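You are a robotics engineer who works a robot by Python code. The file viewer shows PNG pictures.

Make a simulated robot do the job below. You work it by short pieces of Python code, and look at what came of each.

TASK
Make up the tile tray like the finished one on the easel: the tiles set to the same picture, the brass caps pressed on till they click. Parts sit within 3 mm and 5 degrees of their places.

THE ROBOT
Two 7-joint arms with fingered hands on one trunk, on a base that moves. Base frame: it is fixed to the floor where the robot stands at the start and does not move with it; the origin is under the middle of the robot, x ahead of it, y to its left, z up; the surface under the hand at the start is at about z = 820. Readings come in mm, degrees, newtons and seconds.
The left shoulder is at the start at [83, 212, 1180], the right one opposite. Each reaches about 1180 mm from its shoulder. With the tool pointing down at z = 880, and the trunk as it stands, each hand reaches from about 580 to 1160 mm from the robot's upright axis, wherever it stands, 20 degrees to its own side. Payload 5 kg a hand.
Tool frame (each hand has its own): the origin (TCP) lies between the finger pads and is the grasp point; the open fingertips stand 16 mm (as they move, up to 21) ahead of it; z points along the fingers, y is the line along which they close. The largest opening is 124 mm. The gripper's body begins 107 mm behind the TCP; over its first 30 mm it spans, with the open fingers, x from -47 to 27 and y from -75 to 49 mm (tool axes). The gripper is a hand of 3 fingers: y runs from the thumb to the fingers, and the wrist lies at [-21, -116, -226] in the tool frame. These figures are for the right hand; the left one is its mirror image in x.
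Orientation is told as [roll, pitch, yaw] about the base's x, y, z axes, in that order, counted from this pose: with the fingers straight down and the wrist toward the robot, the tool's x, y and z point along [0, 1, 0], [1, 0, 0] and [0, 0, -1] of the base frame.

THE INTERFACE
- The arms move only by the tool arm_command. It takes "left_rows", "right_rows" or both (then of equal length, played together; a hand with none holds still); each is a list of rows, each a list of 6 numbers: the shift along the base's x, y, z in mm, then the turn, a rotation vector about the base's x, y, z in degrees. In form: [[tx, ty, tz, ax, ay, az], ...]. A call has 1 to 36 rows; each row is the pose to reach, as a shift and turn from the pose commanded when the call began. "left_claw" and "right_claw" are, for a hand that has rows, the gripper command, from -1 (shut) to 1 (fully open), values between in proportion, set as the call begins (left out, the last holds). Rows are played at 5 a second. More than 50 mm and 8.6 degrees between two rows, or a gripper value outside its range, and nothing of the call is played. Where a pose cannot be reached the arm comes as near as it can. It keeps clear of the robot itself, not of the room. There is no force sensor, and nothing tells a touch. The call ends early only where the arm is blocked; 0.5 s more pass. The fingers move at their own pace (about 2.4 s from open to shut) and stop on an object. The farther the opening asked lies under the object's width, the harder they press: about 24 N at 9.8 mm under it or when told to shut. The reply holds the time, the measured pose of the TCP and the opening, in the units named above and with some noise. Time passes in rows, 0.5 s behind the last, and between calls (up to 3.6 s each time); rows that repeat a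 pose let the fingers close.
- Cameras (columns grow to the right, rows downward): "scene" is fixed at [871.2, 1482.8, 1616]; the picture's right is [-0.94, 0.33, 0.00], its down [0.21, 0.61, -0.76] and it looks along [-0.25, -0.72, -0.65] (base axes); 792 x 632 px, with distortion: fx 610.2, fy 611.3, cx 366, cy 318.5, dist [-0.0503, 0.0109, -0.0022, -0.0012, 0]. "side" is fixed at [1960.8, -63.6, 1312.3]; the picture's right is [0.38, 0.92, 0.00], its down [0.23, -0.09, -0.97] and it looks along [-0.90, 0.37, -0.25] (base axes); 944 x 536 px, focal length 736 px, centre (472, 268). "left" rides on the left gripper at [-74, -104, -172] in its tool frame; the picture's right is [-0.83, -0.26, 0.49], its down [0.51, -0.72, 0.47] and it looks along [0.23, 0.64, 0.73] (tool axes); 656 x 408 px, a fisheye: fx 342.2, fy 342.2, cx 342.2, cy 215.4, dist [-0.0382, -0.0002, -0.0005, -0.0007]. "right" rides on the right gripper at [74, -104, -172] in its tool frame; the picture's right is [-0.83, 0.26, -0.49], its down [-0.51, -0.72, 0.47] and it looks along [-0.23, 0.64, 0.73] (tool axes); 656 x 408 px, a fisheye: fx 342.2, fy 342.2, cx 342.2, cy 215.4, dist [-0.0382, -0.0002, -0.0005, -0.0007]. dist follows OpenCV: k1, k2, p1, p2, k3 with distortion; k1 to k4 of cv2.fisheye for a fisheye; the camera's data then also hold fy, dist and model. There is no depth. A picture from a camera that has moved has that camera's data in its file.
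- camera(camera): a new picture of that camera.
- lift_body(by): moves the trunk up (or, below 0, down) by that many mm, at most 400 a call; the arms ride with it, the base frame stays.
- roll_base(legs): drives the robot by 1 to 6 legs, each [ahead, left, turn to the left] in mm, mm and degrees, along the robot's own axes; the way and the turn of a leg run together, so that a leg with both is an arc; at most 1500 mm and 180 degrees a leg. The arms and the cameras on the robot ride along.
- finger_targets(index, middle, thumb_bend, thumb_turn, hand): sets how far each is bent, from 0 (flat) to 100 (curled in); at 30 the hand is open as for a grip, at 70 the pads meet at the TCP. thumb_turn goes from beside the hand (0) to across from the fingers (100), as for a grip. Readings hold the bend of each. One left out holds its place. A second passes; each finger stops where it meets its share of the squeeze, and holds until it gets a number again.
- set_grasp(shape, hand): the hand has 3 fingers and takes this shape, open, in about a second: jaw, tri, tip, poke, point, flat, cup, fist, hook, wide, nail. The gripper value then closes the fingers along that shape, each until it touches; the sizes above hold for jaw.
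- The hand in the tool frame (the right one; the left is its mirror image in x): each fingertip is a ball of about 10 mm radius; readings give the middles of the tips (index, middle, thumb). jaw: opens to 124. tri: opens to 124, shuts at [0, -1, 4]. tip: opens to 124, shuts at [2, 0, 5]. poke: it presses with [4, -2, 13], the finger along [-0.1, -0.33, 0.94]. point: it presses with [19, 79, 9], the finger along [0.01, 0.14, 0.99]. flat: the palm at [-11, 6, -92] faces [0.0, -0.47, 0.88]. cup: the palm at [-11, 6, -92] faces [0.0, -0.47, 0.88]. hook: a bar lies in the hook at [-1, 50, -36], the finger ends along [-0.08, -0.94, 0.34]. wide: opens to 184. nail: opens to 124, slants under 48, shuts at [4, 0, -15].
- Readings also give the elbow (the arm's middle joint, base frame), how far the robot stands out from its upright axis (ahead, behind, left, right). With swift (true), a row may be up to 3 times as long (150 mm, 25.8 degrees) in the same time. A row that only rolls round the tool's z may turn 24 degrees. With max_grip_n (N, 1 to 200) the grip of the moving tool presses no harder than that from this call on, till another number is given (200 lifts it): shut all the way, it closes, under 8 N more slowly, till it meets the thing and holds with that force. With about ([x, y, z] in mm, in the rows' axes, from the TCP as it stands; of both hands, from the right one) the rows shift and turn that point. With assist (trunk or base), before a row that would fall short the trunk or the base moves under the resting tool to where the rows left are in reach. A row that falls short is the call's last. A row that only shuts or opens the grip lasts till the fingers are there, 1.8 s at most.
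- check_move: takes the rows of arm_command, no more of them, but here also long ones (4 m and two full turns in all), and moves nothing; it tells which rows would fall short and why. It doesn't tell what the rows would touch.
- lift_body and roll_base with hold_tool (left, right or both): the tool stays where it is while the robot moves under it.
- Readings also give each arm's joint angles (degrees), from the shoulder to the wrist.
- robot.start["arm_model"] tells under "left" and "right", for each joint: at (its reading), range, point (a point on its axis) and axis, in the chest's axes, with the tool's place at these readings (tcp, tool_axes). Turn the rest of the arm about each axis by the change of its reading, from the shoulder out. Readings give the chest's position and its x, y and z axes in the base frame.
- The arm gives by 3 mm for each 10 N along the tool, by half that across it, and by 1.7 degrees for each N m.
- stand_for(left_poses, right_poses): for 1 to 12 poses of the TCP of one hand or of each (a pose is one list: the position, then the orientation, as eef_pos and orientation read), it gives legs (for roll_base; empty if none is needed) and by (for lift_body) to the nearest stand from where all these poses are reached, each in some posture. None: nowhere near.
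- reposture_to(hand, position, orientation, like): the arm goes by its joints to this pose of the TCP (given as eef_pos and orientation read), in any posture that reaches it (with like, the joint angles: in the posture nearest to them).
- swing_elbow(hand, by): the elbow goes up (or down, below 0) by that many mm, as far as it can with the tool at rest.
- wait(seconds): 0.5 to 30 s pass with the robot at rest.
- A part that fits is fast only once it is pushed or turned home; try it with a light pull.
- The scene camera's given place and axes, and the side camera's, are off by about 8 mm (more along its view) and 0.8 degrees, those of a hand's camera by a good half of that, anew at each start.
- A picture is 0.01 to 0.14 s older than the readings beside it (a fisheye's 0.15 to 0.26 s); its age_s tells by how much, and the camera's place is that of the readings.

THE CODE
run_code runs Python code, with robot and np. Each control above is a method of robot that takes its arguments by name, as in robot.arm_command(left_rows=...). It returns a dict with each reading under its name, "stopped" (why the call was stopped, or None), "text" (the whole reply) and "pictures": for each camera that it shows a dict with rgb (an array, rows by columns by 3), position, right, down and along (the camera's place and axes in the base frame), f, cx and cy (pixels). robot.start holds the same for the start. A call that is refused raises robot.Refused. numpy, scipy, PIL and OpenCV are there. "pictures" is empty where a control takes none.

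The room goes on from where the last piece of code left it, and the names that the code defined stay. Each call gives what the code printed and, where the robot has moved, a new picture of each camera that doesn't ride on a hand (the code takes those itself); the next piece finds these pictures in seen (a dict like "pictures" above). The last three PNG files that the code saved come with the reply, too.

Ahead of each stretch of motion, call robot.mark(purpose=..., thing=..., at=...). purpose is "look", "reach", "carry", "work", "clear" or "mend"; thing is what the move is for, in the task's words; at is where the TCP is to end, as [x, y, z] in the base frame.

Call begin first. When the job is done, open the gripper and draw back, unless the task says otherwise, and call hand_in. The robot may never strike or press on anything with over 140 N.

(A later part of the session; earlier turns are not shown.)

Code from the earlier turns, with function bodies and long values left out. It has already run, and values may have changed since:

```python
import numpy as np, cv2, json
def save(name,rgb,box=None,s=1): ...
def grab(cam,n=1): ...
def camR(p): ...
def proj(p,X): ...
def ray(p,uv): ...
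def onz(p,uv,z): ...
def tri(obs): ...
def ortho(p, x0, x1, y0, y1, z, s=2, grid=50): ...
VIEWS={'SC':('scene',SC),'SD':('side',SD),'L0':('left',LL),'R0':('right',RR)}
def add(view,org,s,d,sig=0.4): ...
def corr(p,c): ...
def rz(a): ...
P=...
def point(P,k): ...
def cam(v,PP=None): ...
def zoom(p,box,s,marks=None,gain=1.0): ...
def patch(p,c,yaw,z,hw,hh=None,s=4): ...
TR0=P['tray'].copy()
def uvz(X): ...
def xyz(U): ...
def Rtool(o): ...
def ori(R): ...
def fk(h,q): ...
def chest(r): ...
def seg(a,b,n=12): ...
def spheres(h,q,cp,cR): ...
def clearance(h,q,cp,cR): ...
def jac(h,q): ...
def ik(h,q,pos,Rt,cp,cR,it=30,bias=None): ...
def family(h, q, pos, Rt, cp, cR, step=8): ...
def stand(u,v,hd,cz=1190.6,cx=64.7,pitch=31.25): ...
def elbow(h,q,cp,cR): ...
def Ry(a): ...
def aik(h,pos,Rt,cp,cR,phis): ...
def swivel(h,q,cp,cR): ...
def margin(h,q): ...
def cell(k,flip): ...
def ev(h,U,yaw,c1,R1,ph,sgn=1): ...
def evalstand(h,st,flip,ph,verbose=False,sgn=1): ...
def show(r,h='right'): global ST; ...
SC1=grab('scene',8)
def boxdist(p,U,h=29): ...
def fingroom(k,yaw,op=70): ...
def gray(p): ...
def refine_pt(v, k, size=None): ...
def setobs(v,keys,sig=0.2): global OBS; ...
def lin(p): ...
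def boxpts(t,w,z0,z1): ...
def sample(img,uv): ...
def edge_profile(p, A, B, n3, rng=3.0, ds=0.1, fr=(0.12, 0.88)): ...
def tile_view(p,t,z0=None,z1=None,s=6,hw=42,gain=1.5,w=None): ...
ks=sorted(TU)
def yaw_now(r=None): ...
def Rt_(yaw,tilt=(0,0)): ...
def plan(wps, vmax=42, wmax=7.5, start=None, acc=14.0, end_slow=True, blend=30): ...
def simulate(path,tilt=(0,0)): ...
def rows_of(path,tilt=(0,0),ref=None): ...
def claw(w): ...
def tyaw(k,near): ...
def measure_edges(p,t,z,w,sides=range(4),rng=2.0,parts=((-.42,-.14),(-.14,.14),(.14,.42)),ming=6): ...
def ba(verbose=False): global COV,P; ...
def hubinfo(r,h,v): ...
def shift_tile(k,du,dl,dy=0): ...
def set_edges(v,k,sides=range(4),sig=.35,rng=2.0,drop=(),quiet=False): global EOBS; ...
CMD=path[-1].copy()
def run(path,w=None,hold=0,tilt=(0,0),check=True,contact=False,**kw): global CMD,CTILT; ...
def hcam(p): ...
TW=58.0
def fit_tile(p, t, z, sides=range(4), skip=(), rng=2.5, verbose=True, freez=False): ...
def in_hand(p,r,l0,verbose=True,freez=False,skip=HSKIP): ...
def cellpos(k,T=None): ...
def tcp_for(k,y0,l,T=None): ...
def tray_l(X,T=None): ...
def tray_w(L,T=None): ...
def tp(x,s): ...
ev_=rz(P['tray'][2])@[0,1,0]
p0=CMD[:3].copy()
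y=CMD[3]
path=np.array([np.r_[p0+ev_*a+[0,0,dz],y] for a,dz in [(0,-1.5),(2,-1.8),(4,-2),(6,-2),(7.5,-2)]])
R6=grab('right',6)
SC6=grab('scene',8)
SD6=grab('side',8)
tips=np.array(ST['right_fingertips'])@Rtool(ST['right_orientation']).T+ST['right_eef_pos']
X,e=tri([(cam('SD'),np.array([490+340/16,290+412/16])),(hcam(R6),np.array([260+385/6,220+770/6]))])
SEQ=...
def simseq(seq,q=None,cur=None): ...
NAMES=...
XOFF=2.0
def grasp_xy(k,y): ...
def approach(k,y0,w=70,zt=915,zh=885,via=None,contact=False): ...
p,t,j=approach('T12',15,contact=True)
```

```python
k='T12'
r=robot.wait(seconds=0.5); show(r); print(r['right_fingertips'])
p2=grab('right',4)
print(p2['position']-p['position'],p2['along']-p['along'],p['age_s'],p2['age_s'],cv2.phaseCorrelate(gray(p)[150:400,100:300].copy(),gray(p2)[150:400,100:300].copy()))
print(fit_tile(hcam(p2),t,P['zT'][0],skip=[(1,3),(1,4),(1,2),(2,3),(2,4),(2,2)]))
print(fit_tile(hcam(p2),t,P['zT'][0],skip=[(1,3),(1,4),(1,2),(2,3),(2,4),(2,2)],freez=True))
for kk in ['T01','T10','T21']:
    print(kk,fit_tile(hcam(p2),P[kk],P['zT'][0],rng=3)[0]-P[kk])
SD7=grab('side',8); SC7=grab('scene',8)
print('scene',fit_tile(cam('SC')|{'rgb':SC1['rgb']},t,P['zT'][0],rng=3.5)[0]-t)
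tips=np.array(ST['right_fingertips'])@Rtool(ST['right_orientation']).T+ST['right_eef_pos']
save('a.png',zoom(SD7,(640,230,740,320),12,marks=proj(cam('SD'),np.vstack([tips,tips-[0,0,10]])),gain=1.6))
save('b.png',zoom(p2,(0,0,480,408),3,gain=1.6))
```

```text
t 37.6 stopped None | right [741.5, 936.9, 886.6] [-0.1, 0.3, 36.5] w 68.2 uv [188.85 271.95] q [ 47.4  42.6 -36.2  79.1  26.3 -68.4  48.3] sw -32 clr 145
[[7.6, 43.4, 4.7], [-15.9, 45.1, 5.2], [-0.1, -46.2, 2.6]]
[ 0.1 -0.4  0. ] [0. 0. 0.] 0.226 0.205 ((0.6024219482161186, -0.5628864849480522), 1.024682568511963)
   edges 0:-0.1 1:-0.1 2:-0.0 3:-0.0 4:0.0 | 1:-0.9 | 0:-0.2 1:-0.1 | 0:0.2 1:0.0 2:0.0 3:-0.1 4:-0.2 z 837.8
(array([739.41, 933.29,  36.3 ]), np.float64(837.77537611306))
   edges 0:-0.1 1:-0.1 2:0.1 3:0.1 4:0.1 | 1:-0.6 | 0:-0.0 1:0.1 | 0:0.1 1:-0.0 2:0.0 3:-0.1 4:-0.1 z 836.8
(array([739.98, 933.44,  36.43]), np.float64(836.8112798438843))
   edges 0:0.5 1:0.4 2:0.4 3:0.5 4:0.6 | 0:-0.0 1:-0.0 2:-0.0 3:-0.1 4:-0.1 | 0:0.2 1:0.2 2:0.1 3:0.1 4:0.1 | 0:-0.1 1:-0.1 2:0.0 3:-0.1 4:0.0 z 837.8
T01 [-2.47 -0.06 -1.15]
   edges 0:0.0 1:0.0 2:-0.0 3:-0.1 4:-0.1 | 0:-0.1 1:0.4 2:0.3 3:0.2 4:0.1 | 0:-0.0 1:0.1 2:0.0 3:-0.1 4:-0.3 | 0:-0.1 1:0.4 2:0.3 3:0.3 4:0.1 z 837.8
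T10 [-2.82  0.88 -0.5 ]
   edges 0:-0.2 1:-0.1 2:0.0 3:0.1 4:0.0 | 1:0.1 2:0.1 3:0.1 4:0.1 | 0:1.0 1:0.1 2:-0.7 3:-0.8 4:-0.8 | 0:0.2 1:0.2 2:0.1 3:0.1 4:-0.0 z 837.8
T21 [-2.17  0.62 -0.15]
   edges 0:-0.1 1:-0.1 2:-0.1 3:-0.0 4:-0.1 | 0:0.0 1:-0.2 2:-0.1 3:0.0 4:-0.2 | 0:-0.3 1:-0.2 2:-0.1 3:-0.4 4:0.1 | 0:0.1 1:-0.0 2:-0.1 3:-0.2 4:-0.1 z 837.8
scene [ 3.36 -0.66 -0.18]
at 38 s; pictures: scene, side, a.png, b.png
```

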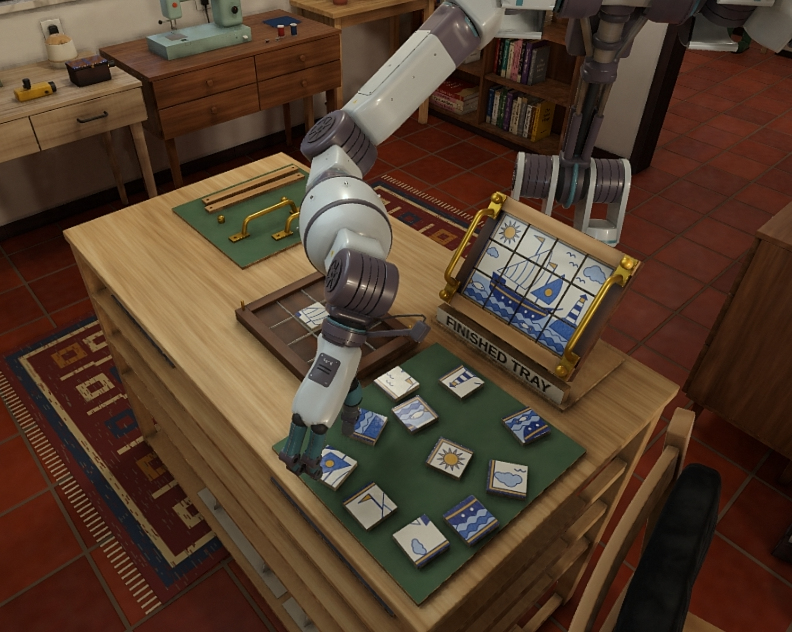

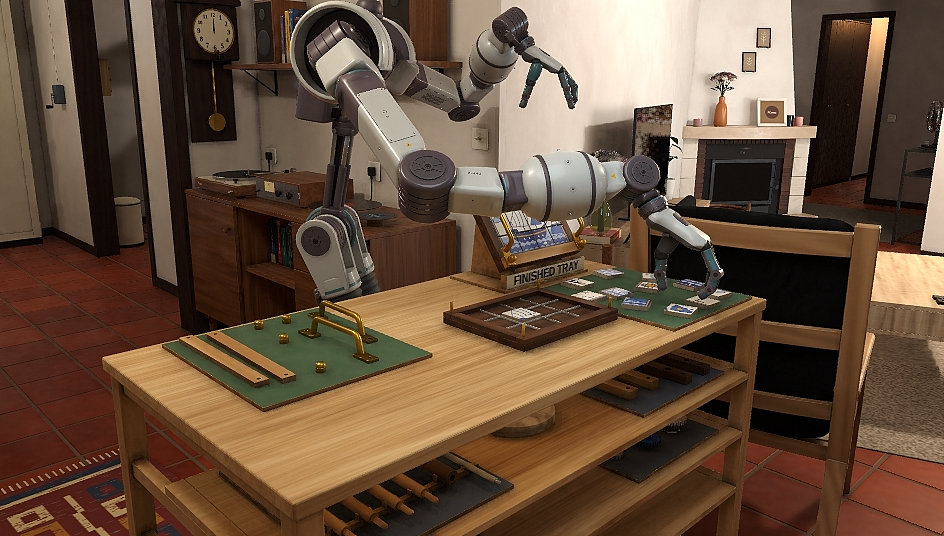

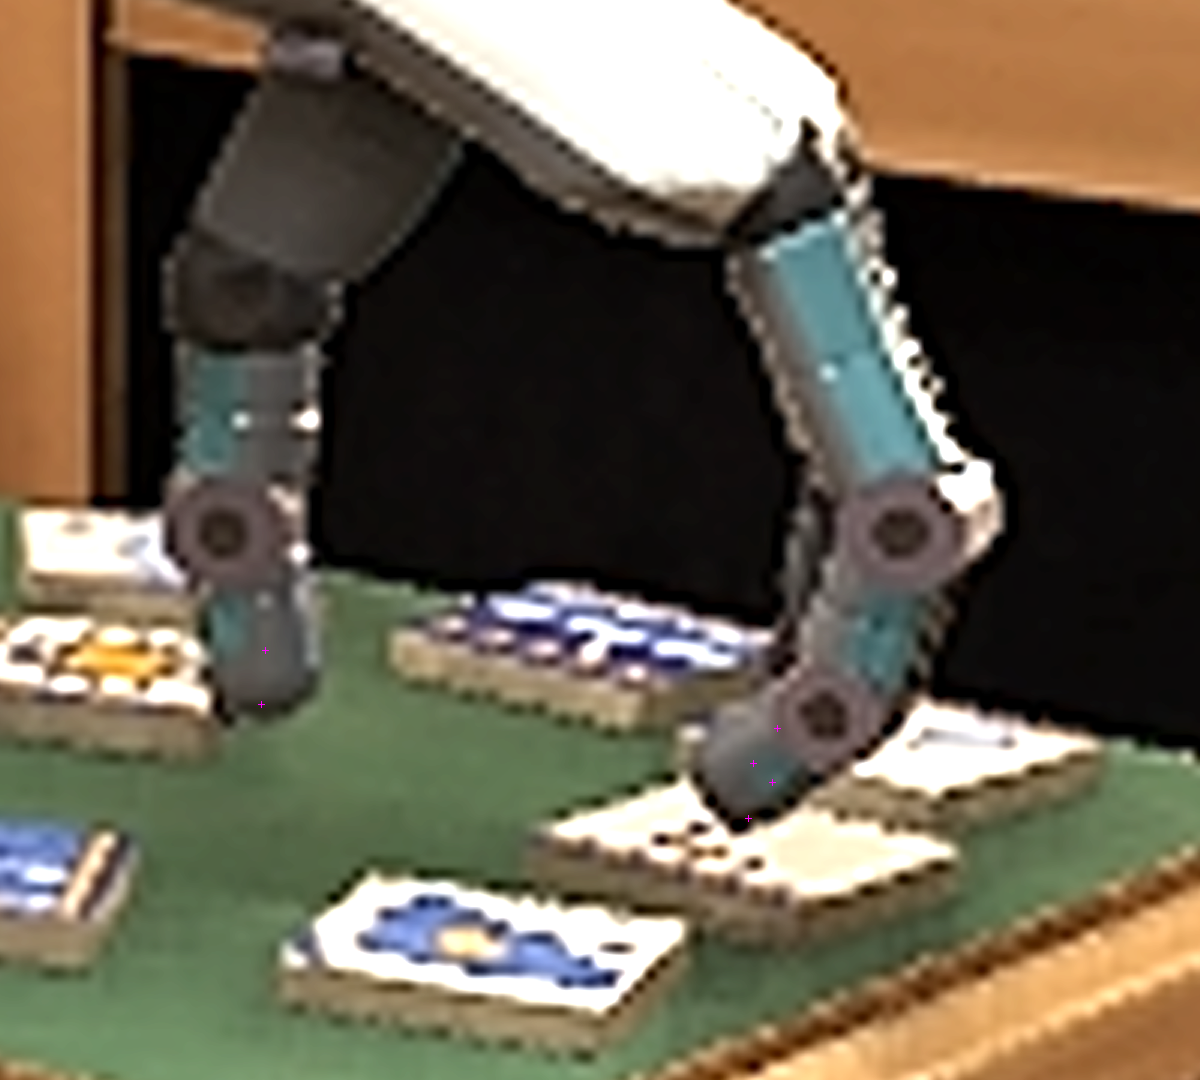

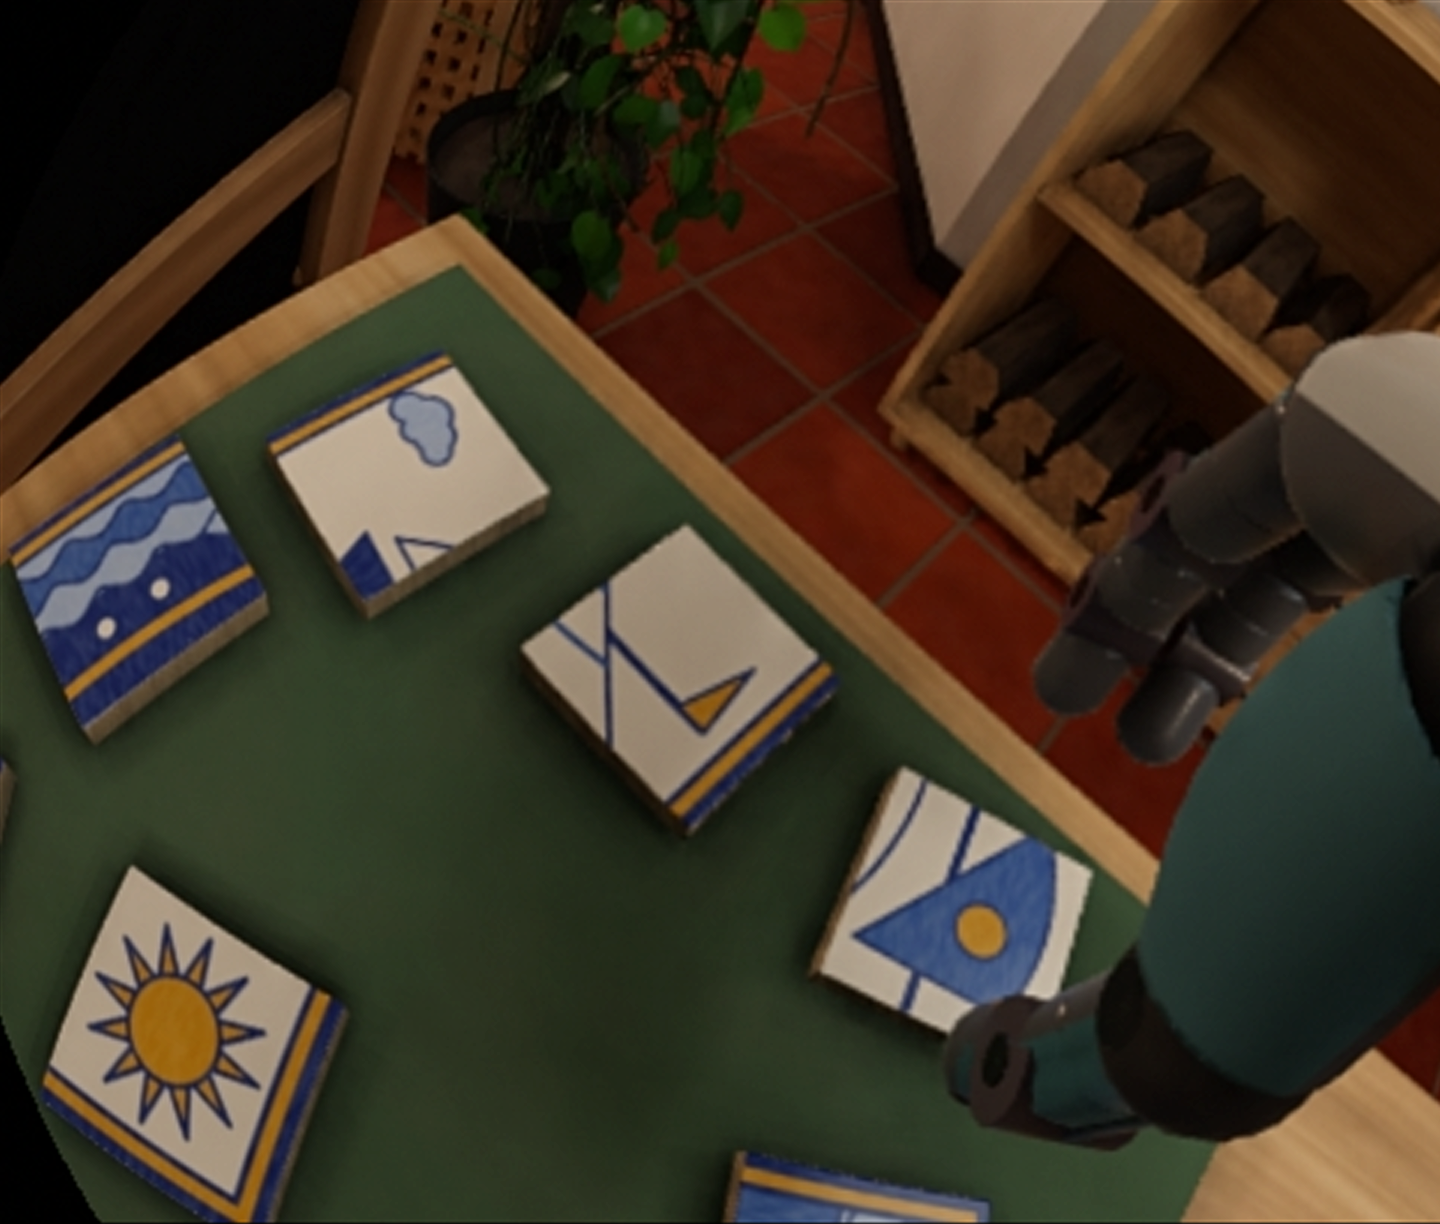

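```python
VIEWS['R7']=('right',p2); P['v_R7']=np.array([0,0,0,0,0,0.])
P0={k_:v.copy() for k_,v in P.items()}
for kk in ['T12','T01','T10','T21','T00']:
    tt,_=fit_tile(hcam(p2),P[kk],P['zT'][0],rng=3,verbose=False); old=P[kk].copy(); P[kk]=tt
    set_edges('R7',kk,rng=1.2,drop=[(1,1),(1,0),(2,1),(2,0)] if kk=='T12' else ()); P[kk]=old
VIEWS['SC']=('scene',SC1)
for kk in ks: set_edges('SC',kk,rng=1.8,sig=.8,quiet=True)
ba()
for v in P:
    if v.startswith('v_'): print(v,P[v])
for kk in ks: print(kk,P[kk],P[kk]-P0[kk])
```

```text
R7 T12 -0.0 0.0 0.1 | -0.8 | -0.0 | 0.0 -0.0 -0.1
R7 T01 0.5 0.5 0.7 | 0.1 0.0 0.0 | 0.3 0.2 0.2 | 0.0 0.1 0.1
R7 T10 0.1 0.1 -0.0 | 0.6 0.4 0.3 | 0.2 0.1 -0.0 | 0.4 0.4 0.3
R7 T21 -0.0 0.1 0.2 | 0.2 0.2 | 0.5 -0.6 -0.7 | 0.3 0.1 0.2
R7 T00 0.3 0.3 | 0.1 0.1 0.1 | 0.1 0.2 0.2 | -0.2 -0.1
cost 153.2 n 785
tray [659.79 615.6   20.94] +- [0.33 0.34 0.06]
pitch [61.37] +- [0.08]
zt [823.35] +- [0.76]
zx [839.99] +- [0.59]
zr [846.79] +- [0.62]
zm [828.11] +- [0.67]
zT [838.26] +- [0.63]
tw [57.88] +- [0.09]
c_right [-3.63  0.25  4.19 -0.34  0.03  0.04] +- [0.46 0.51 0.45 0.06 0.06 0.06]
hub [44.13] +- [0.83]
v_L0 [ 0.01 -0.06 -0.06  0.03  0.02 -0.04]
v_R0 [-0.19 -0.06 -0.06  0.02 -0.05  0.02]
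v_L2 [-0.    0.06  0.03 -0.03 -0.01  0.03]
v_R2 [ 0.14  0.17 -0.22 -0.04  0.09  0.  ]
v_R3 [ 0.2   0.24  0.14 -0.09  0.02 -0.07]
v_R4 [ 0.01 -0.22 -0.58  0.05 -0.04  0.09]
v_R5 [-0.41 -0.03  0.25  0.05 -0.09 -0.02]
v_R7 [ 0.17 -0.07  0.41 -0.01  0.08 -0.01]
T00 [ 559.58  978.31 -139.38] [-1.05  0.34  0.45]
T01 [ 706.75 1017.92  -69.97] [-1.61  0.37 -0.83]
T02 [581.09 801.63  20.79] [-0.71  0.19 -0.08]
T03 [ 494.01 1044.51   57.05] [-1.21  0.33  0.09]
T10 [ 656.68 1094.92   15.9 ] [-2.01  1.01 -0.06]
T11 [ 637.98  993.48 -169.44] [-1.05  0.54  0.14]
T12 [740.3  934.1   36.32] [-1.16  0.53 -0.17]
T13 [471.95 835.91  19.5 ] [-1.    0.07  0.11]
T20 [577.45 877.52 104.52] [-0.99  0.26 -0.01]
T21 [ 576.81 1088.65  -72.55] [-1.18  0.51  0.22]
T22 [413.44 961.23  98.65] [-1.27  0.17  0.12]
T23 [664.61 873.22 137.35] [-1.01  0.17  0.14]
at 38 s; pictures: none, as the robot has not moved
```

```python
P['T12']=np.array([739.9,933.8,36.3]); y=tyaw(k,15); g=grasp_xy(k,y)
path=plan([(g+[0,0,842.5],y)],vmax=16,acc=8)
r=run(path,hold=1)
r=robot.arm_command(right_rows=[[0,0,0,0,0,0]],right_claw=claw(44),max_grip_n=3); show(r); print(r['right_fingertips'],r['right_bend'])
r=robot.wait(seconds=0.5); show(r); print(r['right_fingertips'],r['right_bend'])
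Rb=grab('right',4); STb=ST; SDb=grab('side',6)
l0=np.array([-2,-1.,ST['right_eef_pos'][2]-838.1,0])
l,t,z=in_hand(hcam(Rb),ST,l0); print(l,t)
save('a.png',tile_view(hcam(Rb),t,s=9,w=TW,gain=2))
tips=np.array(ST['right_fingertips'])@Rtool(ST['right_orientation']).T+ST['right_eef_pos']; print(tips)
save('b.png',zoom(SDb,(640,260,730,325),14,marks=proj(cam('SD'),np.vstack([tips,tips-[0,0,10]])),gain=1.6))
```

```text
t 39.0 stopped None | right [738.1, 935.3, 843.8] [0.3, -0.3, 36.4] w 68.3 uv [185.1  271.67] q [ 45.6  41.5 -37.5  76.2  24.4 -63.8  49.8] sw -31 clr 124
   err [-1.42 -0.7   1.3 ] yaw err 0.10 tips [[7.6, 43.4, 4.7], [-15.9, 44.6, 5.3], [-1.6, -45.6, 2.5]] chest z 1373.9
t 39.7 stopped None | right [737.8, 935.1, 844.1] [0.4, -0.1, 36.5] w 58.7 uv [184.75 271.59] q [ 45.7  41.5 -37.4  76.2  24.6 -63.8  49.7] sw -31 clr 125
[[7.6, 37.6, 4.5], [-16.0, 39.6, 5.2], [0.0, -39.6, 2.1]] [52.0, 51.0, 51.0, 100.0]
t 40.2 stopped None | right [737.7, 935.0, 844.3] [0.4, -0.1, 36.5] w 56.1 uv [184.62 271.53] q [ 45.7  41.5 -37.4  76.3  24.6 -63.9  49.7] sw -31 clr 124
[[8.1, 36.6, 4.7], [-15.9, 37.0, 5.2], [0.0, -38.9, 3.7]] [52.0, 52.0, 52.0, 100.0]
   edges 0:-0.1 1:-0.0 2:0.0 3:0.0 4:0.0 |  | 0:-0.0 | 0:0.2 1:-0.0 2:0.0 3:-0.2 4:-0.0 z 838.1
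[-2.61  1.03  6.2  -0.82] [740.07 933.56  35.68]
[[762.29 963.31 839.72]
 [776.89 944.26 839.05]
 [706.42 911.89 840.53]]
at 40 s; pictures: scene, side, a.png, b.png
```

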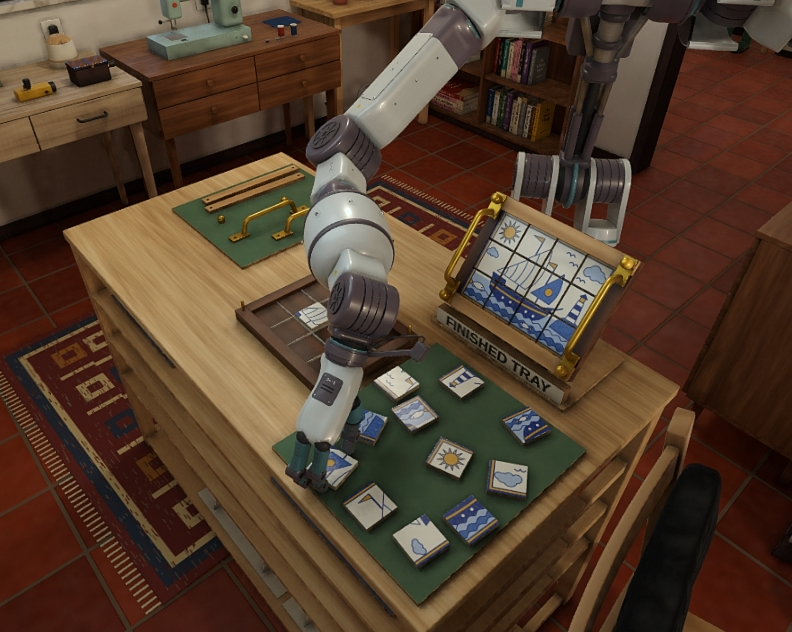

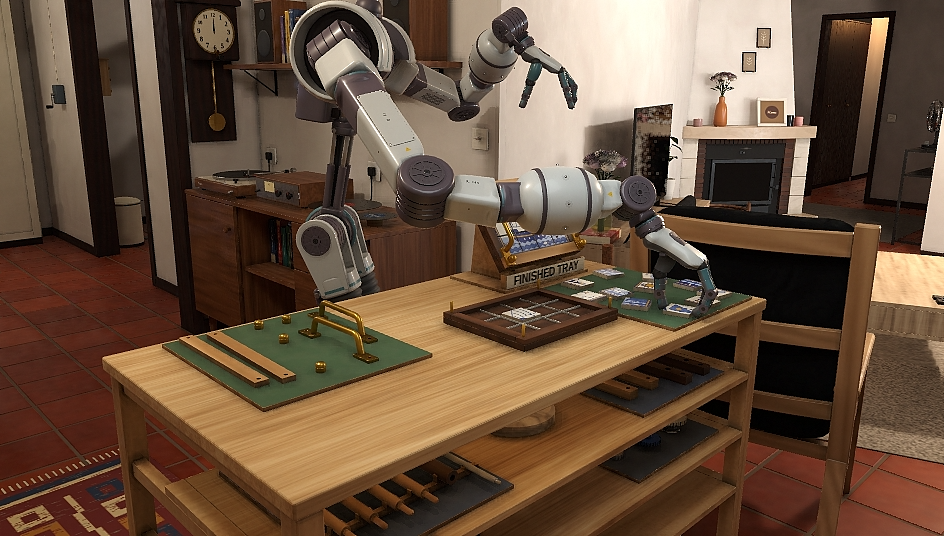

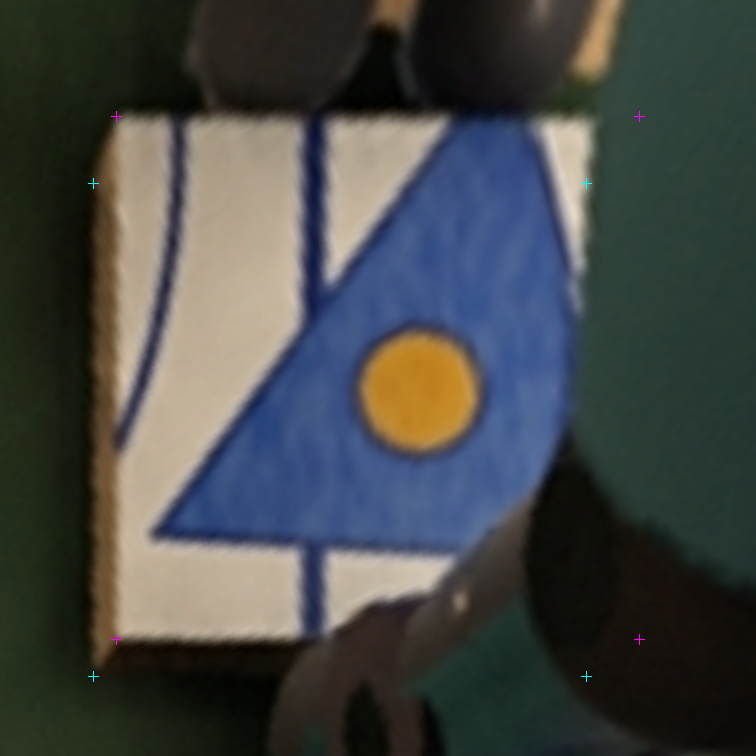

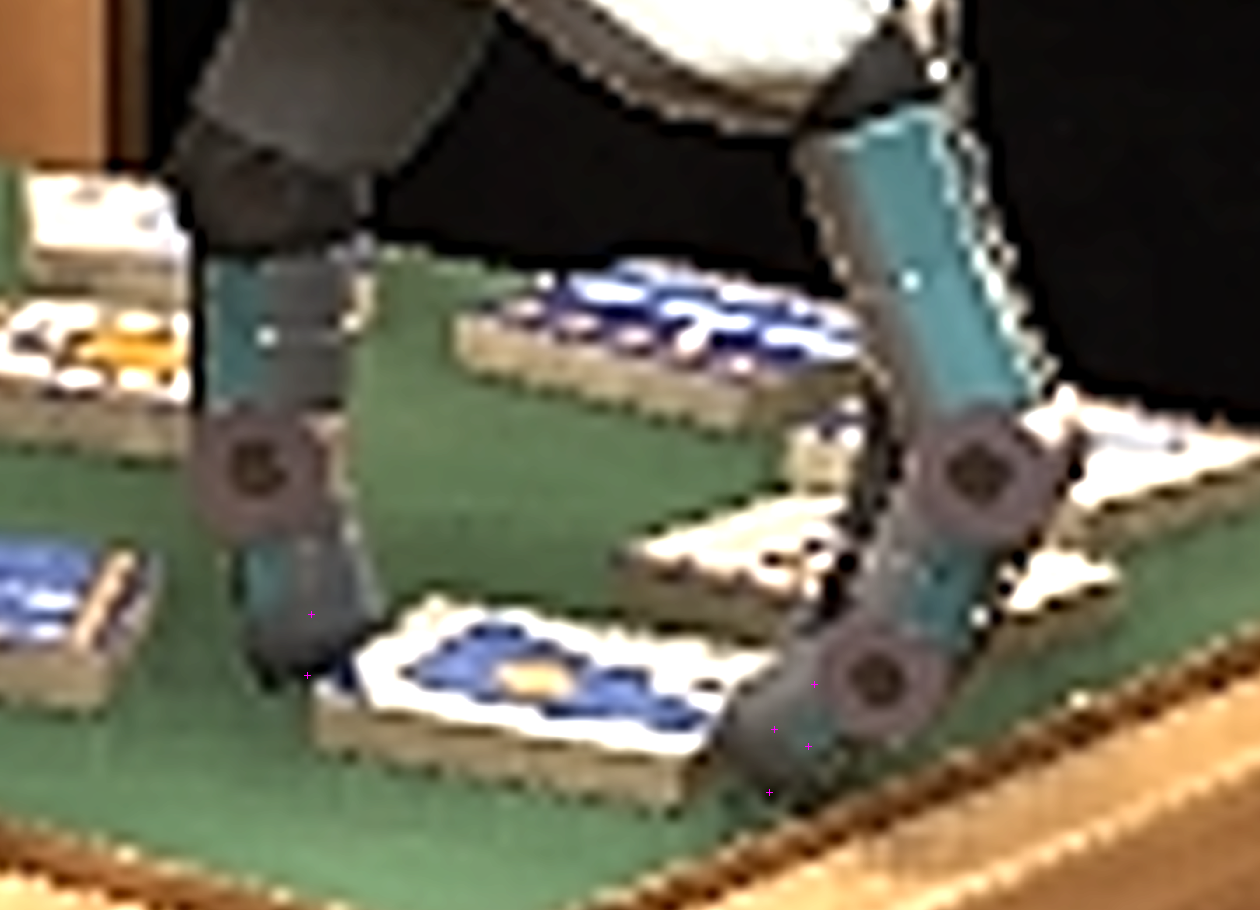

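```python
LH=l.copy()
c,y=tcp_for(k,180,LH)
robot.mark(purpose='carry',thing=NAMES[k],at=[float(c[0]),float(c[1]),856.])
path=np.array([CMD+[0,0,4,0],CMD+[0,0,10,0]]); r=run(path,contact=True)
def track(n=4):
    p=grab('right',n); l=LH.copy()
    l1,t,z=in_hand(hcam(p),ST,l,verbose=False); l2,_,_=in_hand(hcam(p),ST,l,verbose=False,freez=True)
    print('t',ST['t'],'fixed z',l1,'free z',l2,'w',ST['right_gripper_width'],ST['right_fingertips']); return p
pa=track()
r=robot.wait(seconds=1.0); ST=r; pb=track()
save('a.png',np.hstack([zoom(q,(270,210,410,370),3.6,gain=2) for q in (Rb,pa,pb)]))
```

```text
t 41.1 stopped None | right [740.0, 935.8, 851.4] [0.3, -0.1, 36.5] w 50.4 uv [187.05 271.46] q [ 46.   41.7 -37.2  76.8  24.8 -64.7  49.5] sw -32 clr 128
   err [ 0.48 -0.2  -1.1 ] yaw err 0.20 tips [[8.6, 34.3, 5.6], [-16.4, 35.9, 4.8], [-0.6, -33.4, 4.0]] chest z 1373.7
t 41.1 fixed z [-3.13  1.19  6.2  -9.89] free z [-3.11  1.14  6.11 -9.89] w 50.4 [[8.6, 34.3, 5.6], [-16.4, 35.9, 4.8], [-0.6, -33.4, 4.0]]
t 42.1 fixed z [-2.22  1.37  6.2  -0.19] free z [-1.91 -3.46  0.68 -7.16] w 41.3 [[8.0, 29.4, 5.3], [-14.9, 32.0, 5.2], [-0.5, -30.5, 4.0]]
at 42 s; pictures: scene, side, a.png
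```

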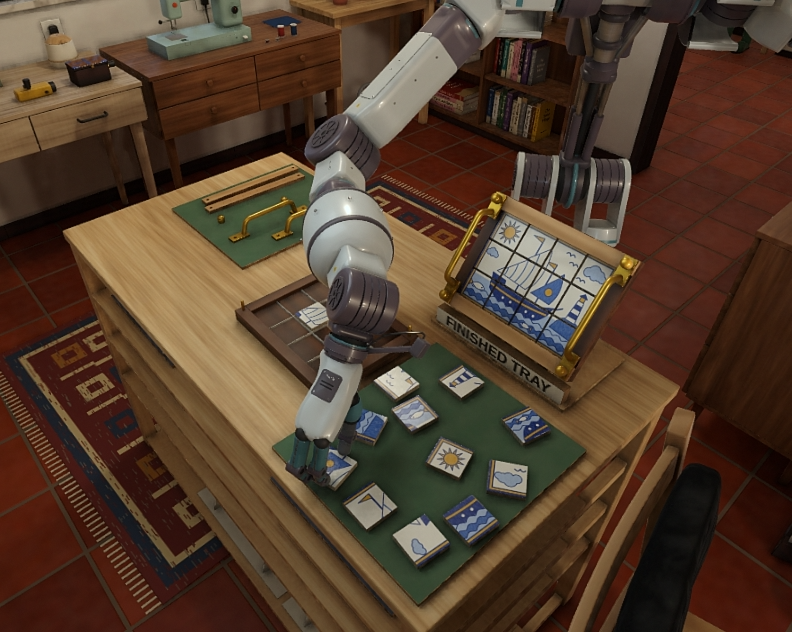

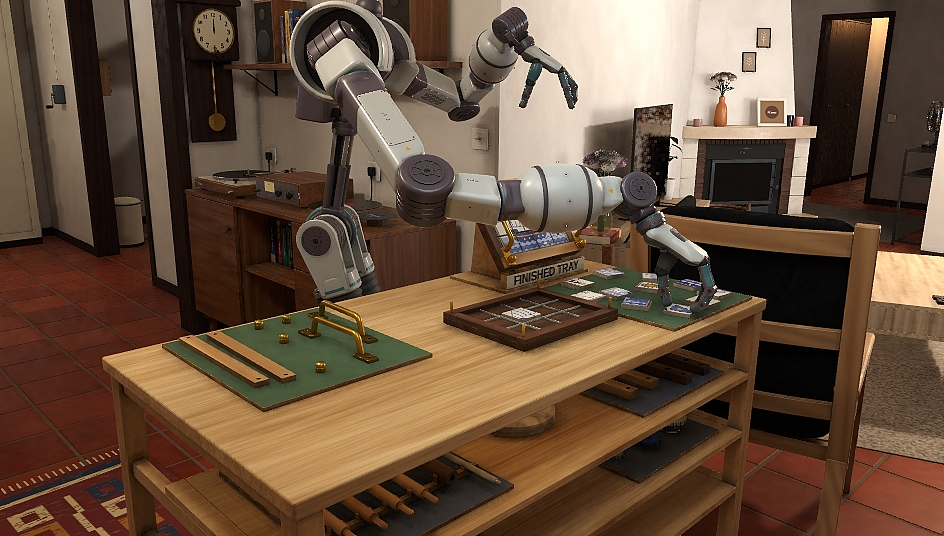

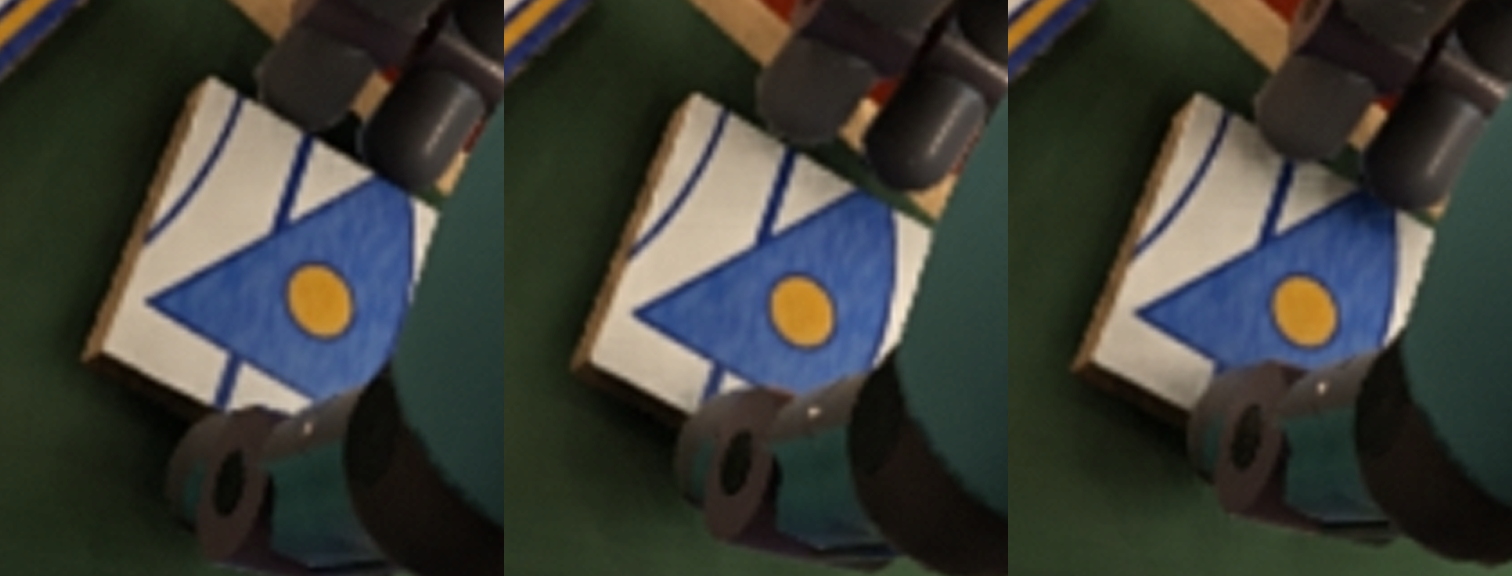

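```python
robot.mark(purpose='mend',thing=NAMES[k],at=[float(a) for a in ST['right_eef_pos']])
r=robot.arm_command(right_rows=[[0,0,0,0,0,0]],right_claw=claw(16),max_grip_n=8); show(r); print(r['right_fingertips'],r['right_bend'])
r=robot.wait(seconds=0.5); show(r); print(r['right_fingertips'],r['right_bend'])
Rb=grab('right',4); STb=ST; SDb=grab('side',6)
l0=np.array([-2.6,-2.5,ST['right_eef_pos'][2]-838.1,-.8])
l,t,z=in_hand(hcam(Rb),ST,l0); print(l,t)
save('a.png',tile_view(hcam(Rb),t,s=9,w=TW,gain=2))
tips=np.array(ST['right_fingertips'])@Rtool(ST['right_orientation']).T+ST['right_eef_pos']; print(tips)
save('b.png',zoom(SDb,(640,260,730,325),14,marks=proj(cam('SD'),np.vstack([tips,tips-[0,0,10]])),gain=1.6))
```

```text
t 42.9 stopped None | right [740.0, 935.6, 851.5] [0.3, -0.2, 36.5] w 39.8 uv [186.98 271.27] q [ 46.   41.8 -37.2  76.9  24.8 -64.7  49.5] sw -31 clr 129
[[8.6, 27.0, 4.9], [-15.1, 30.9, 5.0], [0.8, -27.4, 2.7]] [59.0, 57.0, 57.0, 100.0]
t 43.4 stopped None | right [739.9, 935.4, 851.7] [0.3, -0.1, 36.5] w 38.0 uv [186.82 271.12] q [ 46.   41.8 -37.2  76.9  24.9 -64.8  49.5] sw -31 clr 129
[[8.6, 27.0, 4.9], [-15.1, 30.9, 5.0], [0.8, -27.4, 2.7]] [59.0, 56.0, 58.0, 100.0]
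   edges 0:-0.1 1:-0.8 2:-0.3 3:0.2 4:0.0 |  | 0:-0.4 | 0:0.6 1:0.1 2:0.1 3:-0.3 4:-0.1 z 838.1
[-1.61 -1.64 13.61 -0.4 ] [739.51 933.2   36.1 ]
[[756.48 958.4  846.89]
 [773.71 941.67 846.67]
 [717.39 919.76 848.96]]
at 43 s; pictures: scene, side, a.png, b.png
```

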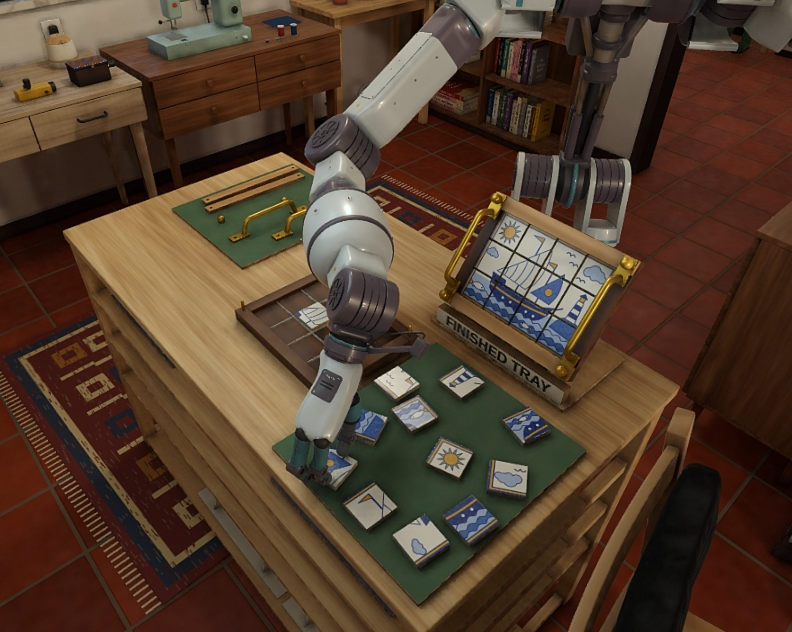

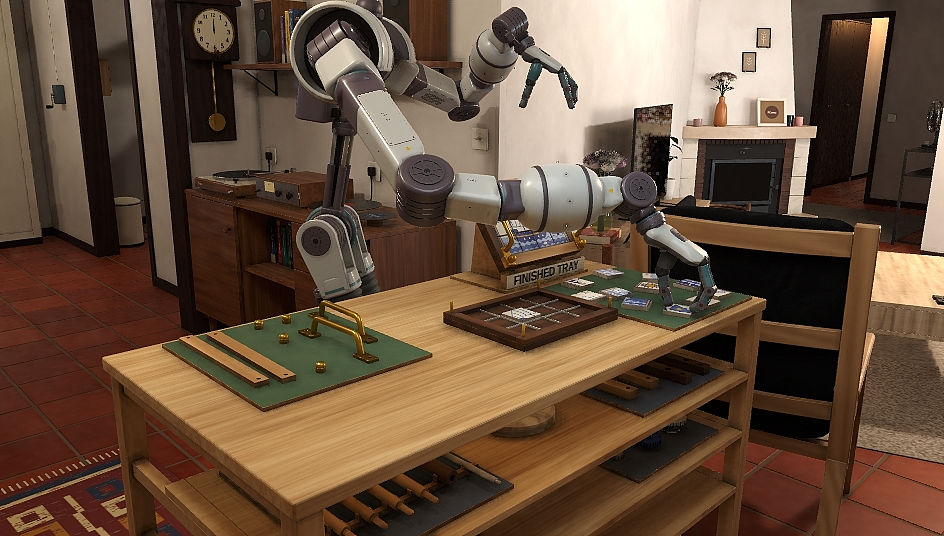

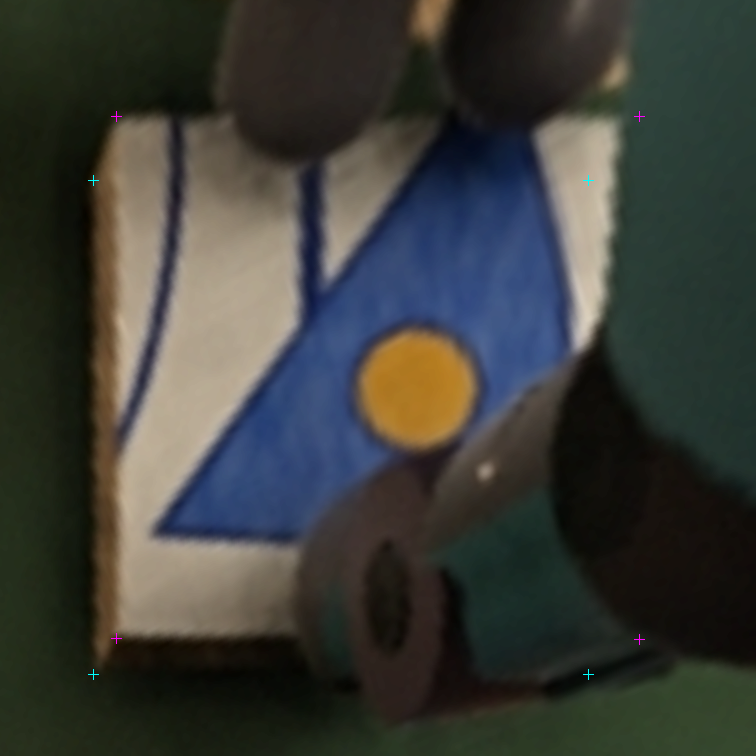

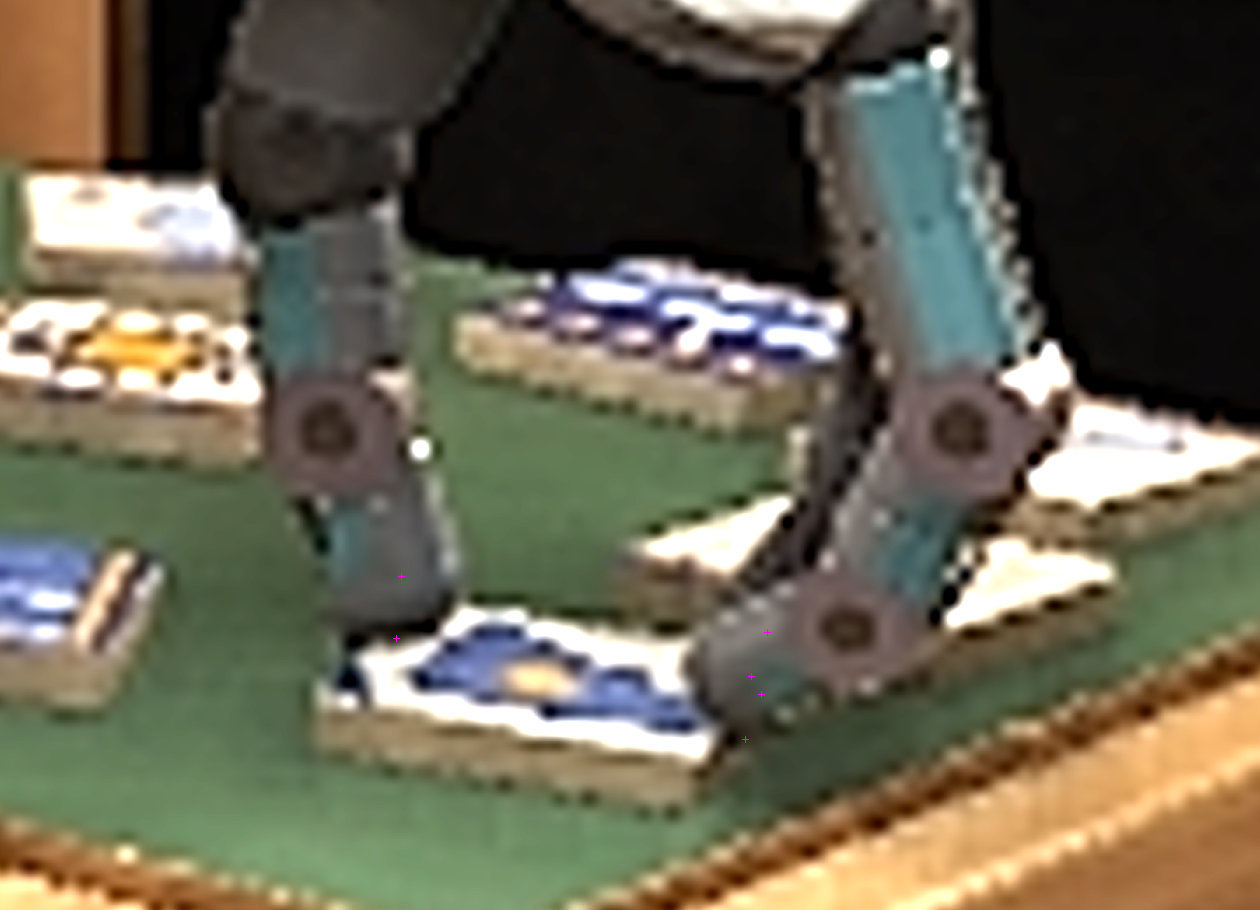

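```python
LH=l.copy()
path=np.array([CMD+[0,0,2,0],CMD+[0,0,4,0],CMD+[0,0,6,0]]); r=run(path,contact=True)
pa=track()
r=robot.wait(seconds=0.8); ST=r; pb=track(); SDb=grab('side',6)
save('a.png',np.hstack([zoom(q,(270,210,410,370),3.6,gain=2) for q in (Rb,pa,pb)]))
save('b.png',zoom(SDb,(640,260,730,325),14,gain=1.6))
```

```text
t 44.4 stopped None | right [740.1, 934.6, 856.8] [0.3, -0.1, 36.5] w 37.7 uv [186.72 270.3 ] q [ 46.   42.  -37.   77.5  25.  -65.3  49.5] sw -32 clr 131
   err [ 0.58 -1.4  -1.7 ] yaw err 0.20 tips [[8.6, 27.0, 4.9], [-15.1, 30.9, 5.0], [0.8, -27.4, 2.7]] chest z 1374.1
t 44.4 fixed z [-2.1  -1.81 13.6  -0.21] free z [-2.48 -0.85 15.04 -0.13] w 37.7 [[8.6, 27.0, 4.9], [-15.1, 30.9, 5.0], [0.8, -27.4, 2.7]]
t 45.2 fixed z [ 0.26 -1.84 13.62 -0.63] free z [ 0.05 -1.26 14.46 -0.57] w 37.7 [[8.6, 27.0, 4.9], [-15.1, 30.9, 5.0], [0.8, -27.4, 2.7]]
at 45 s; pictures: scene, side, a.png, b.png
```

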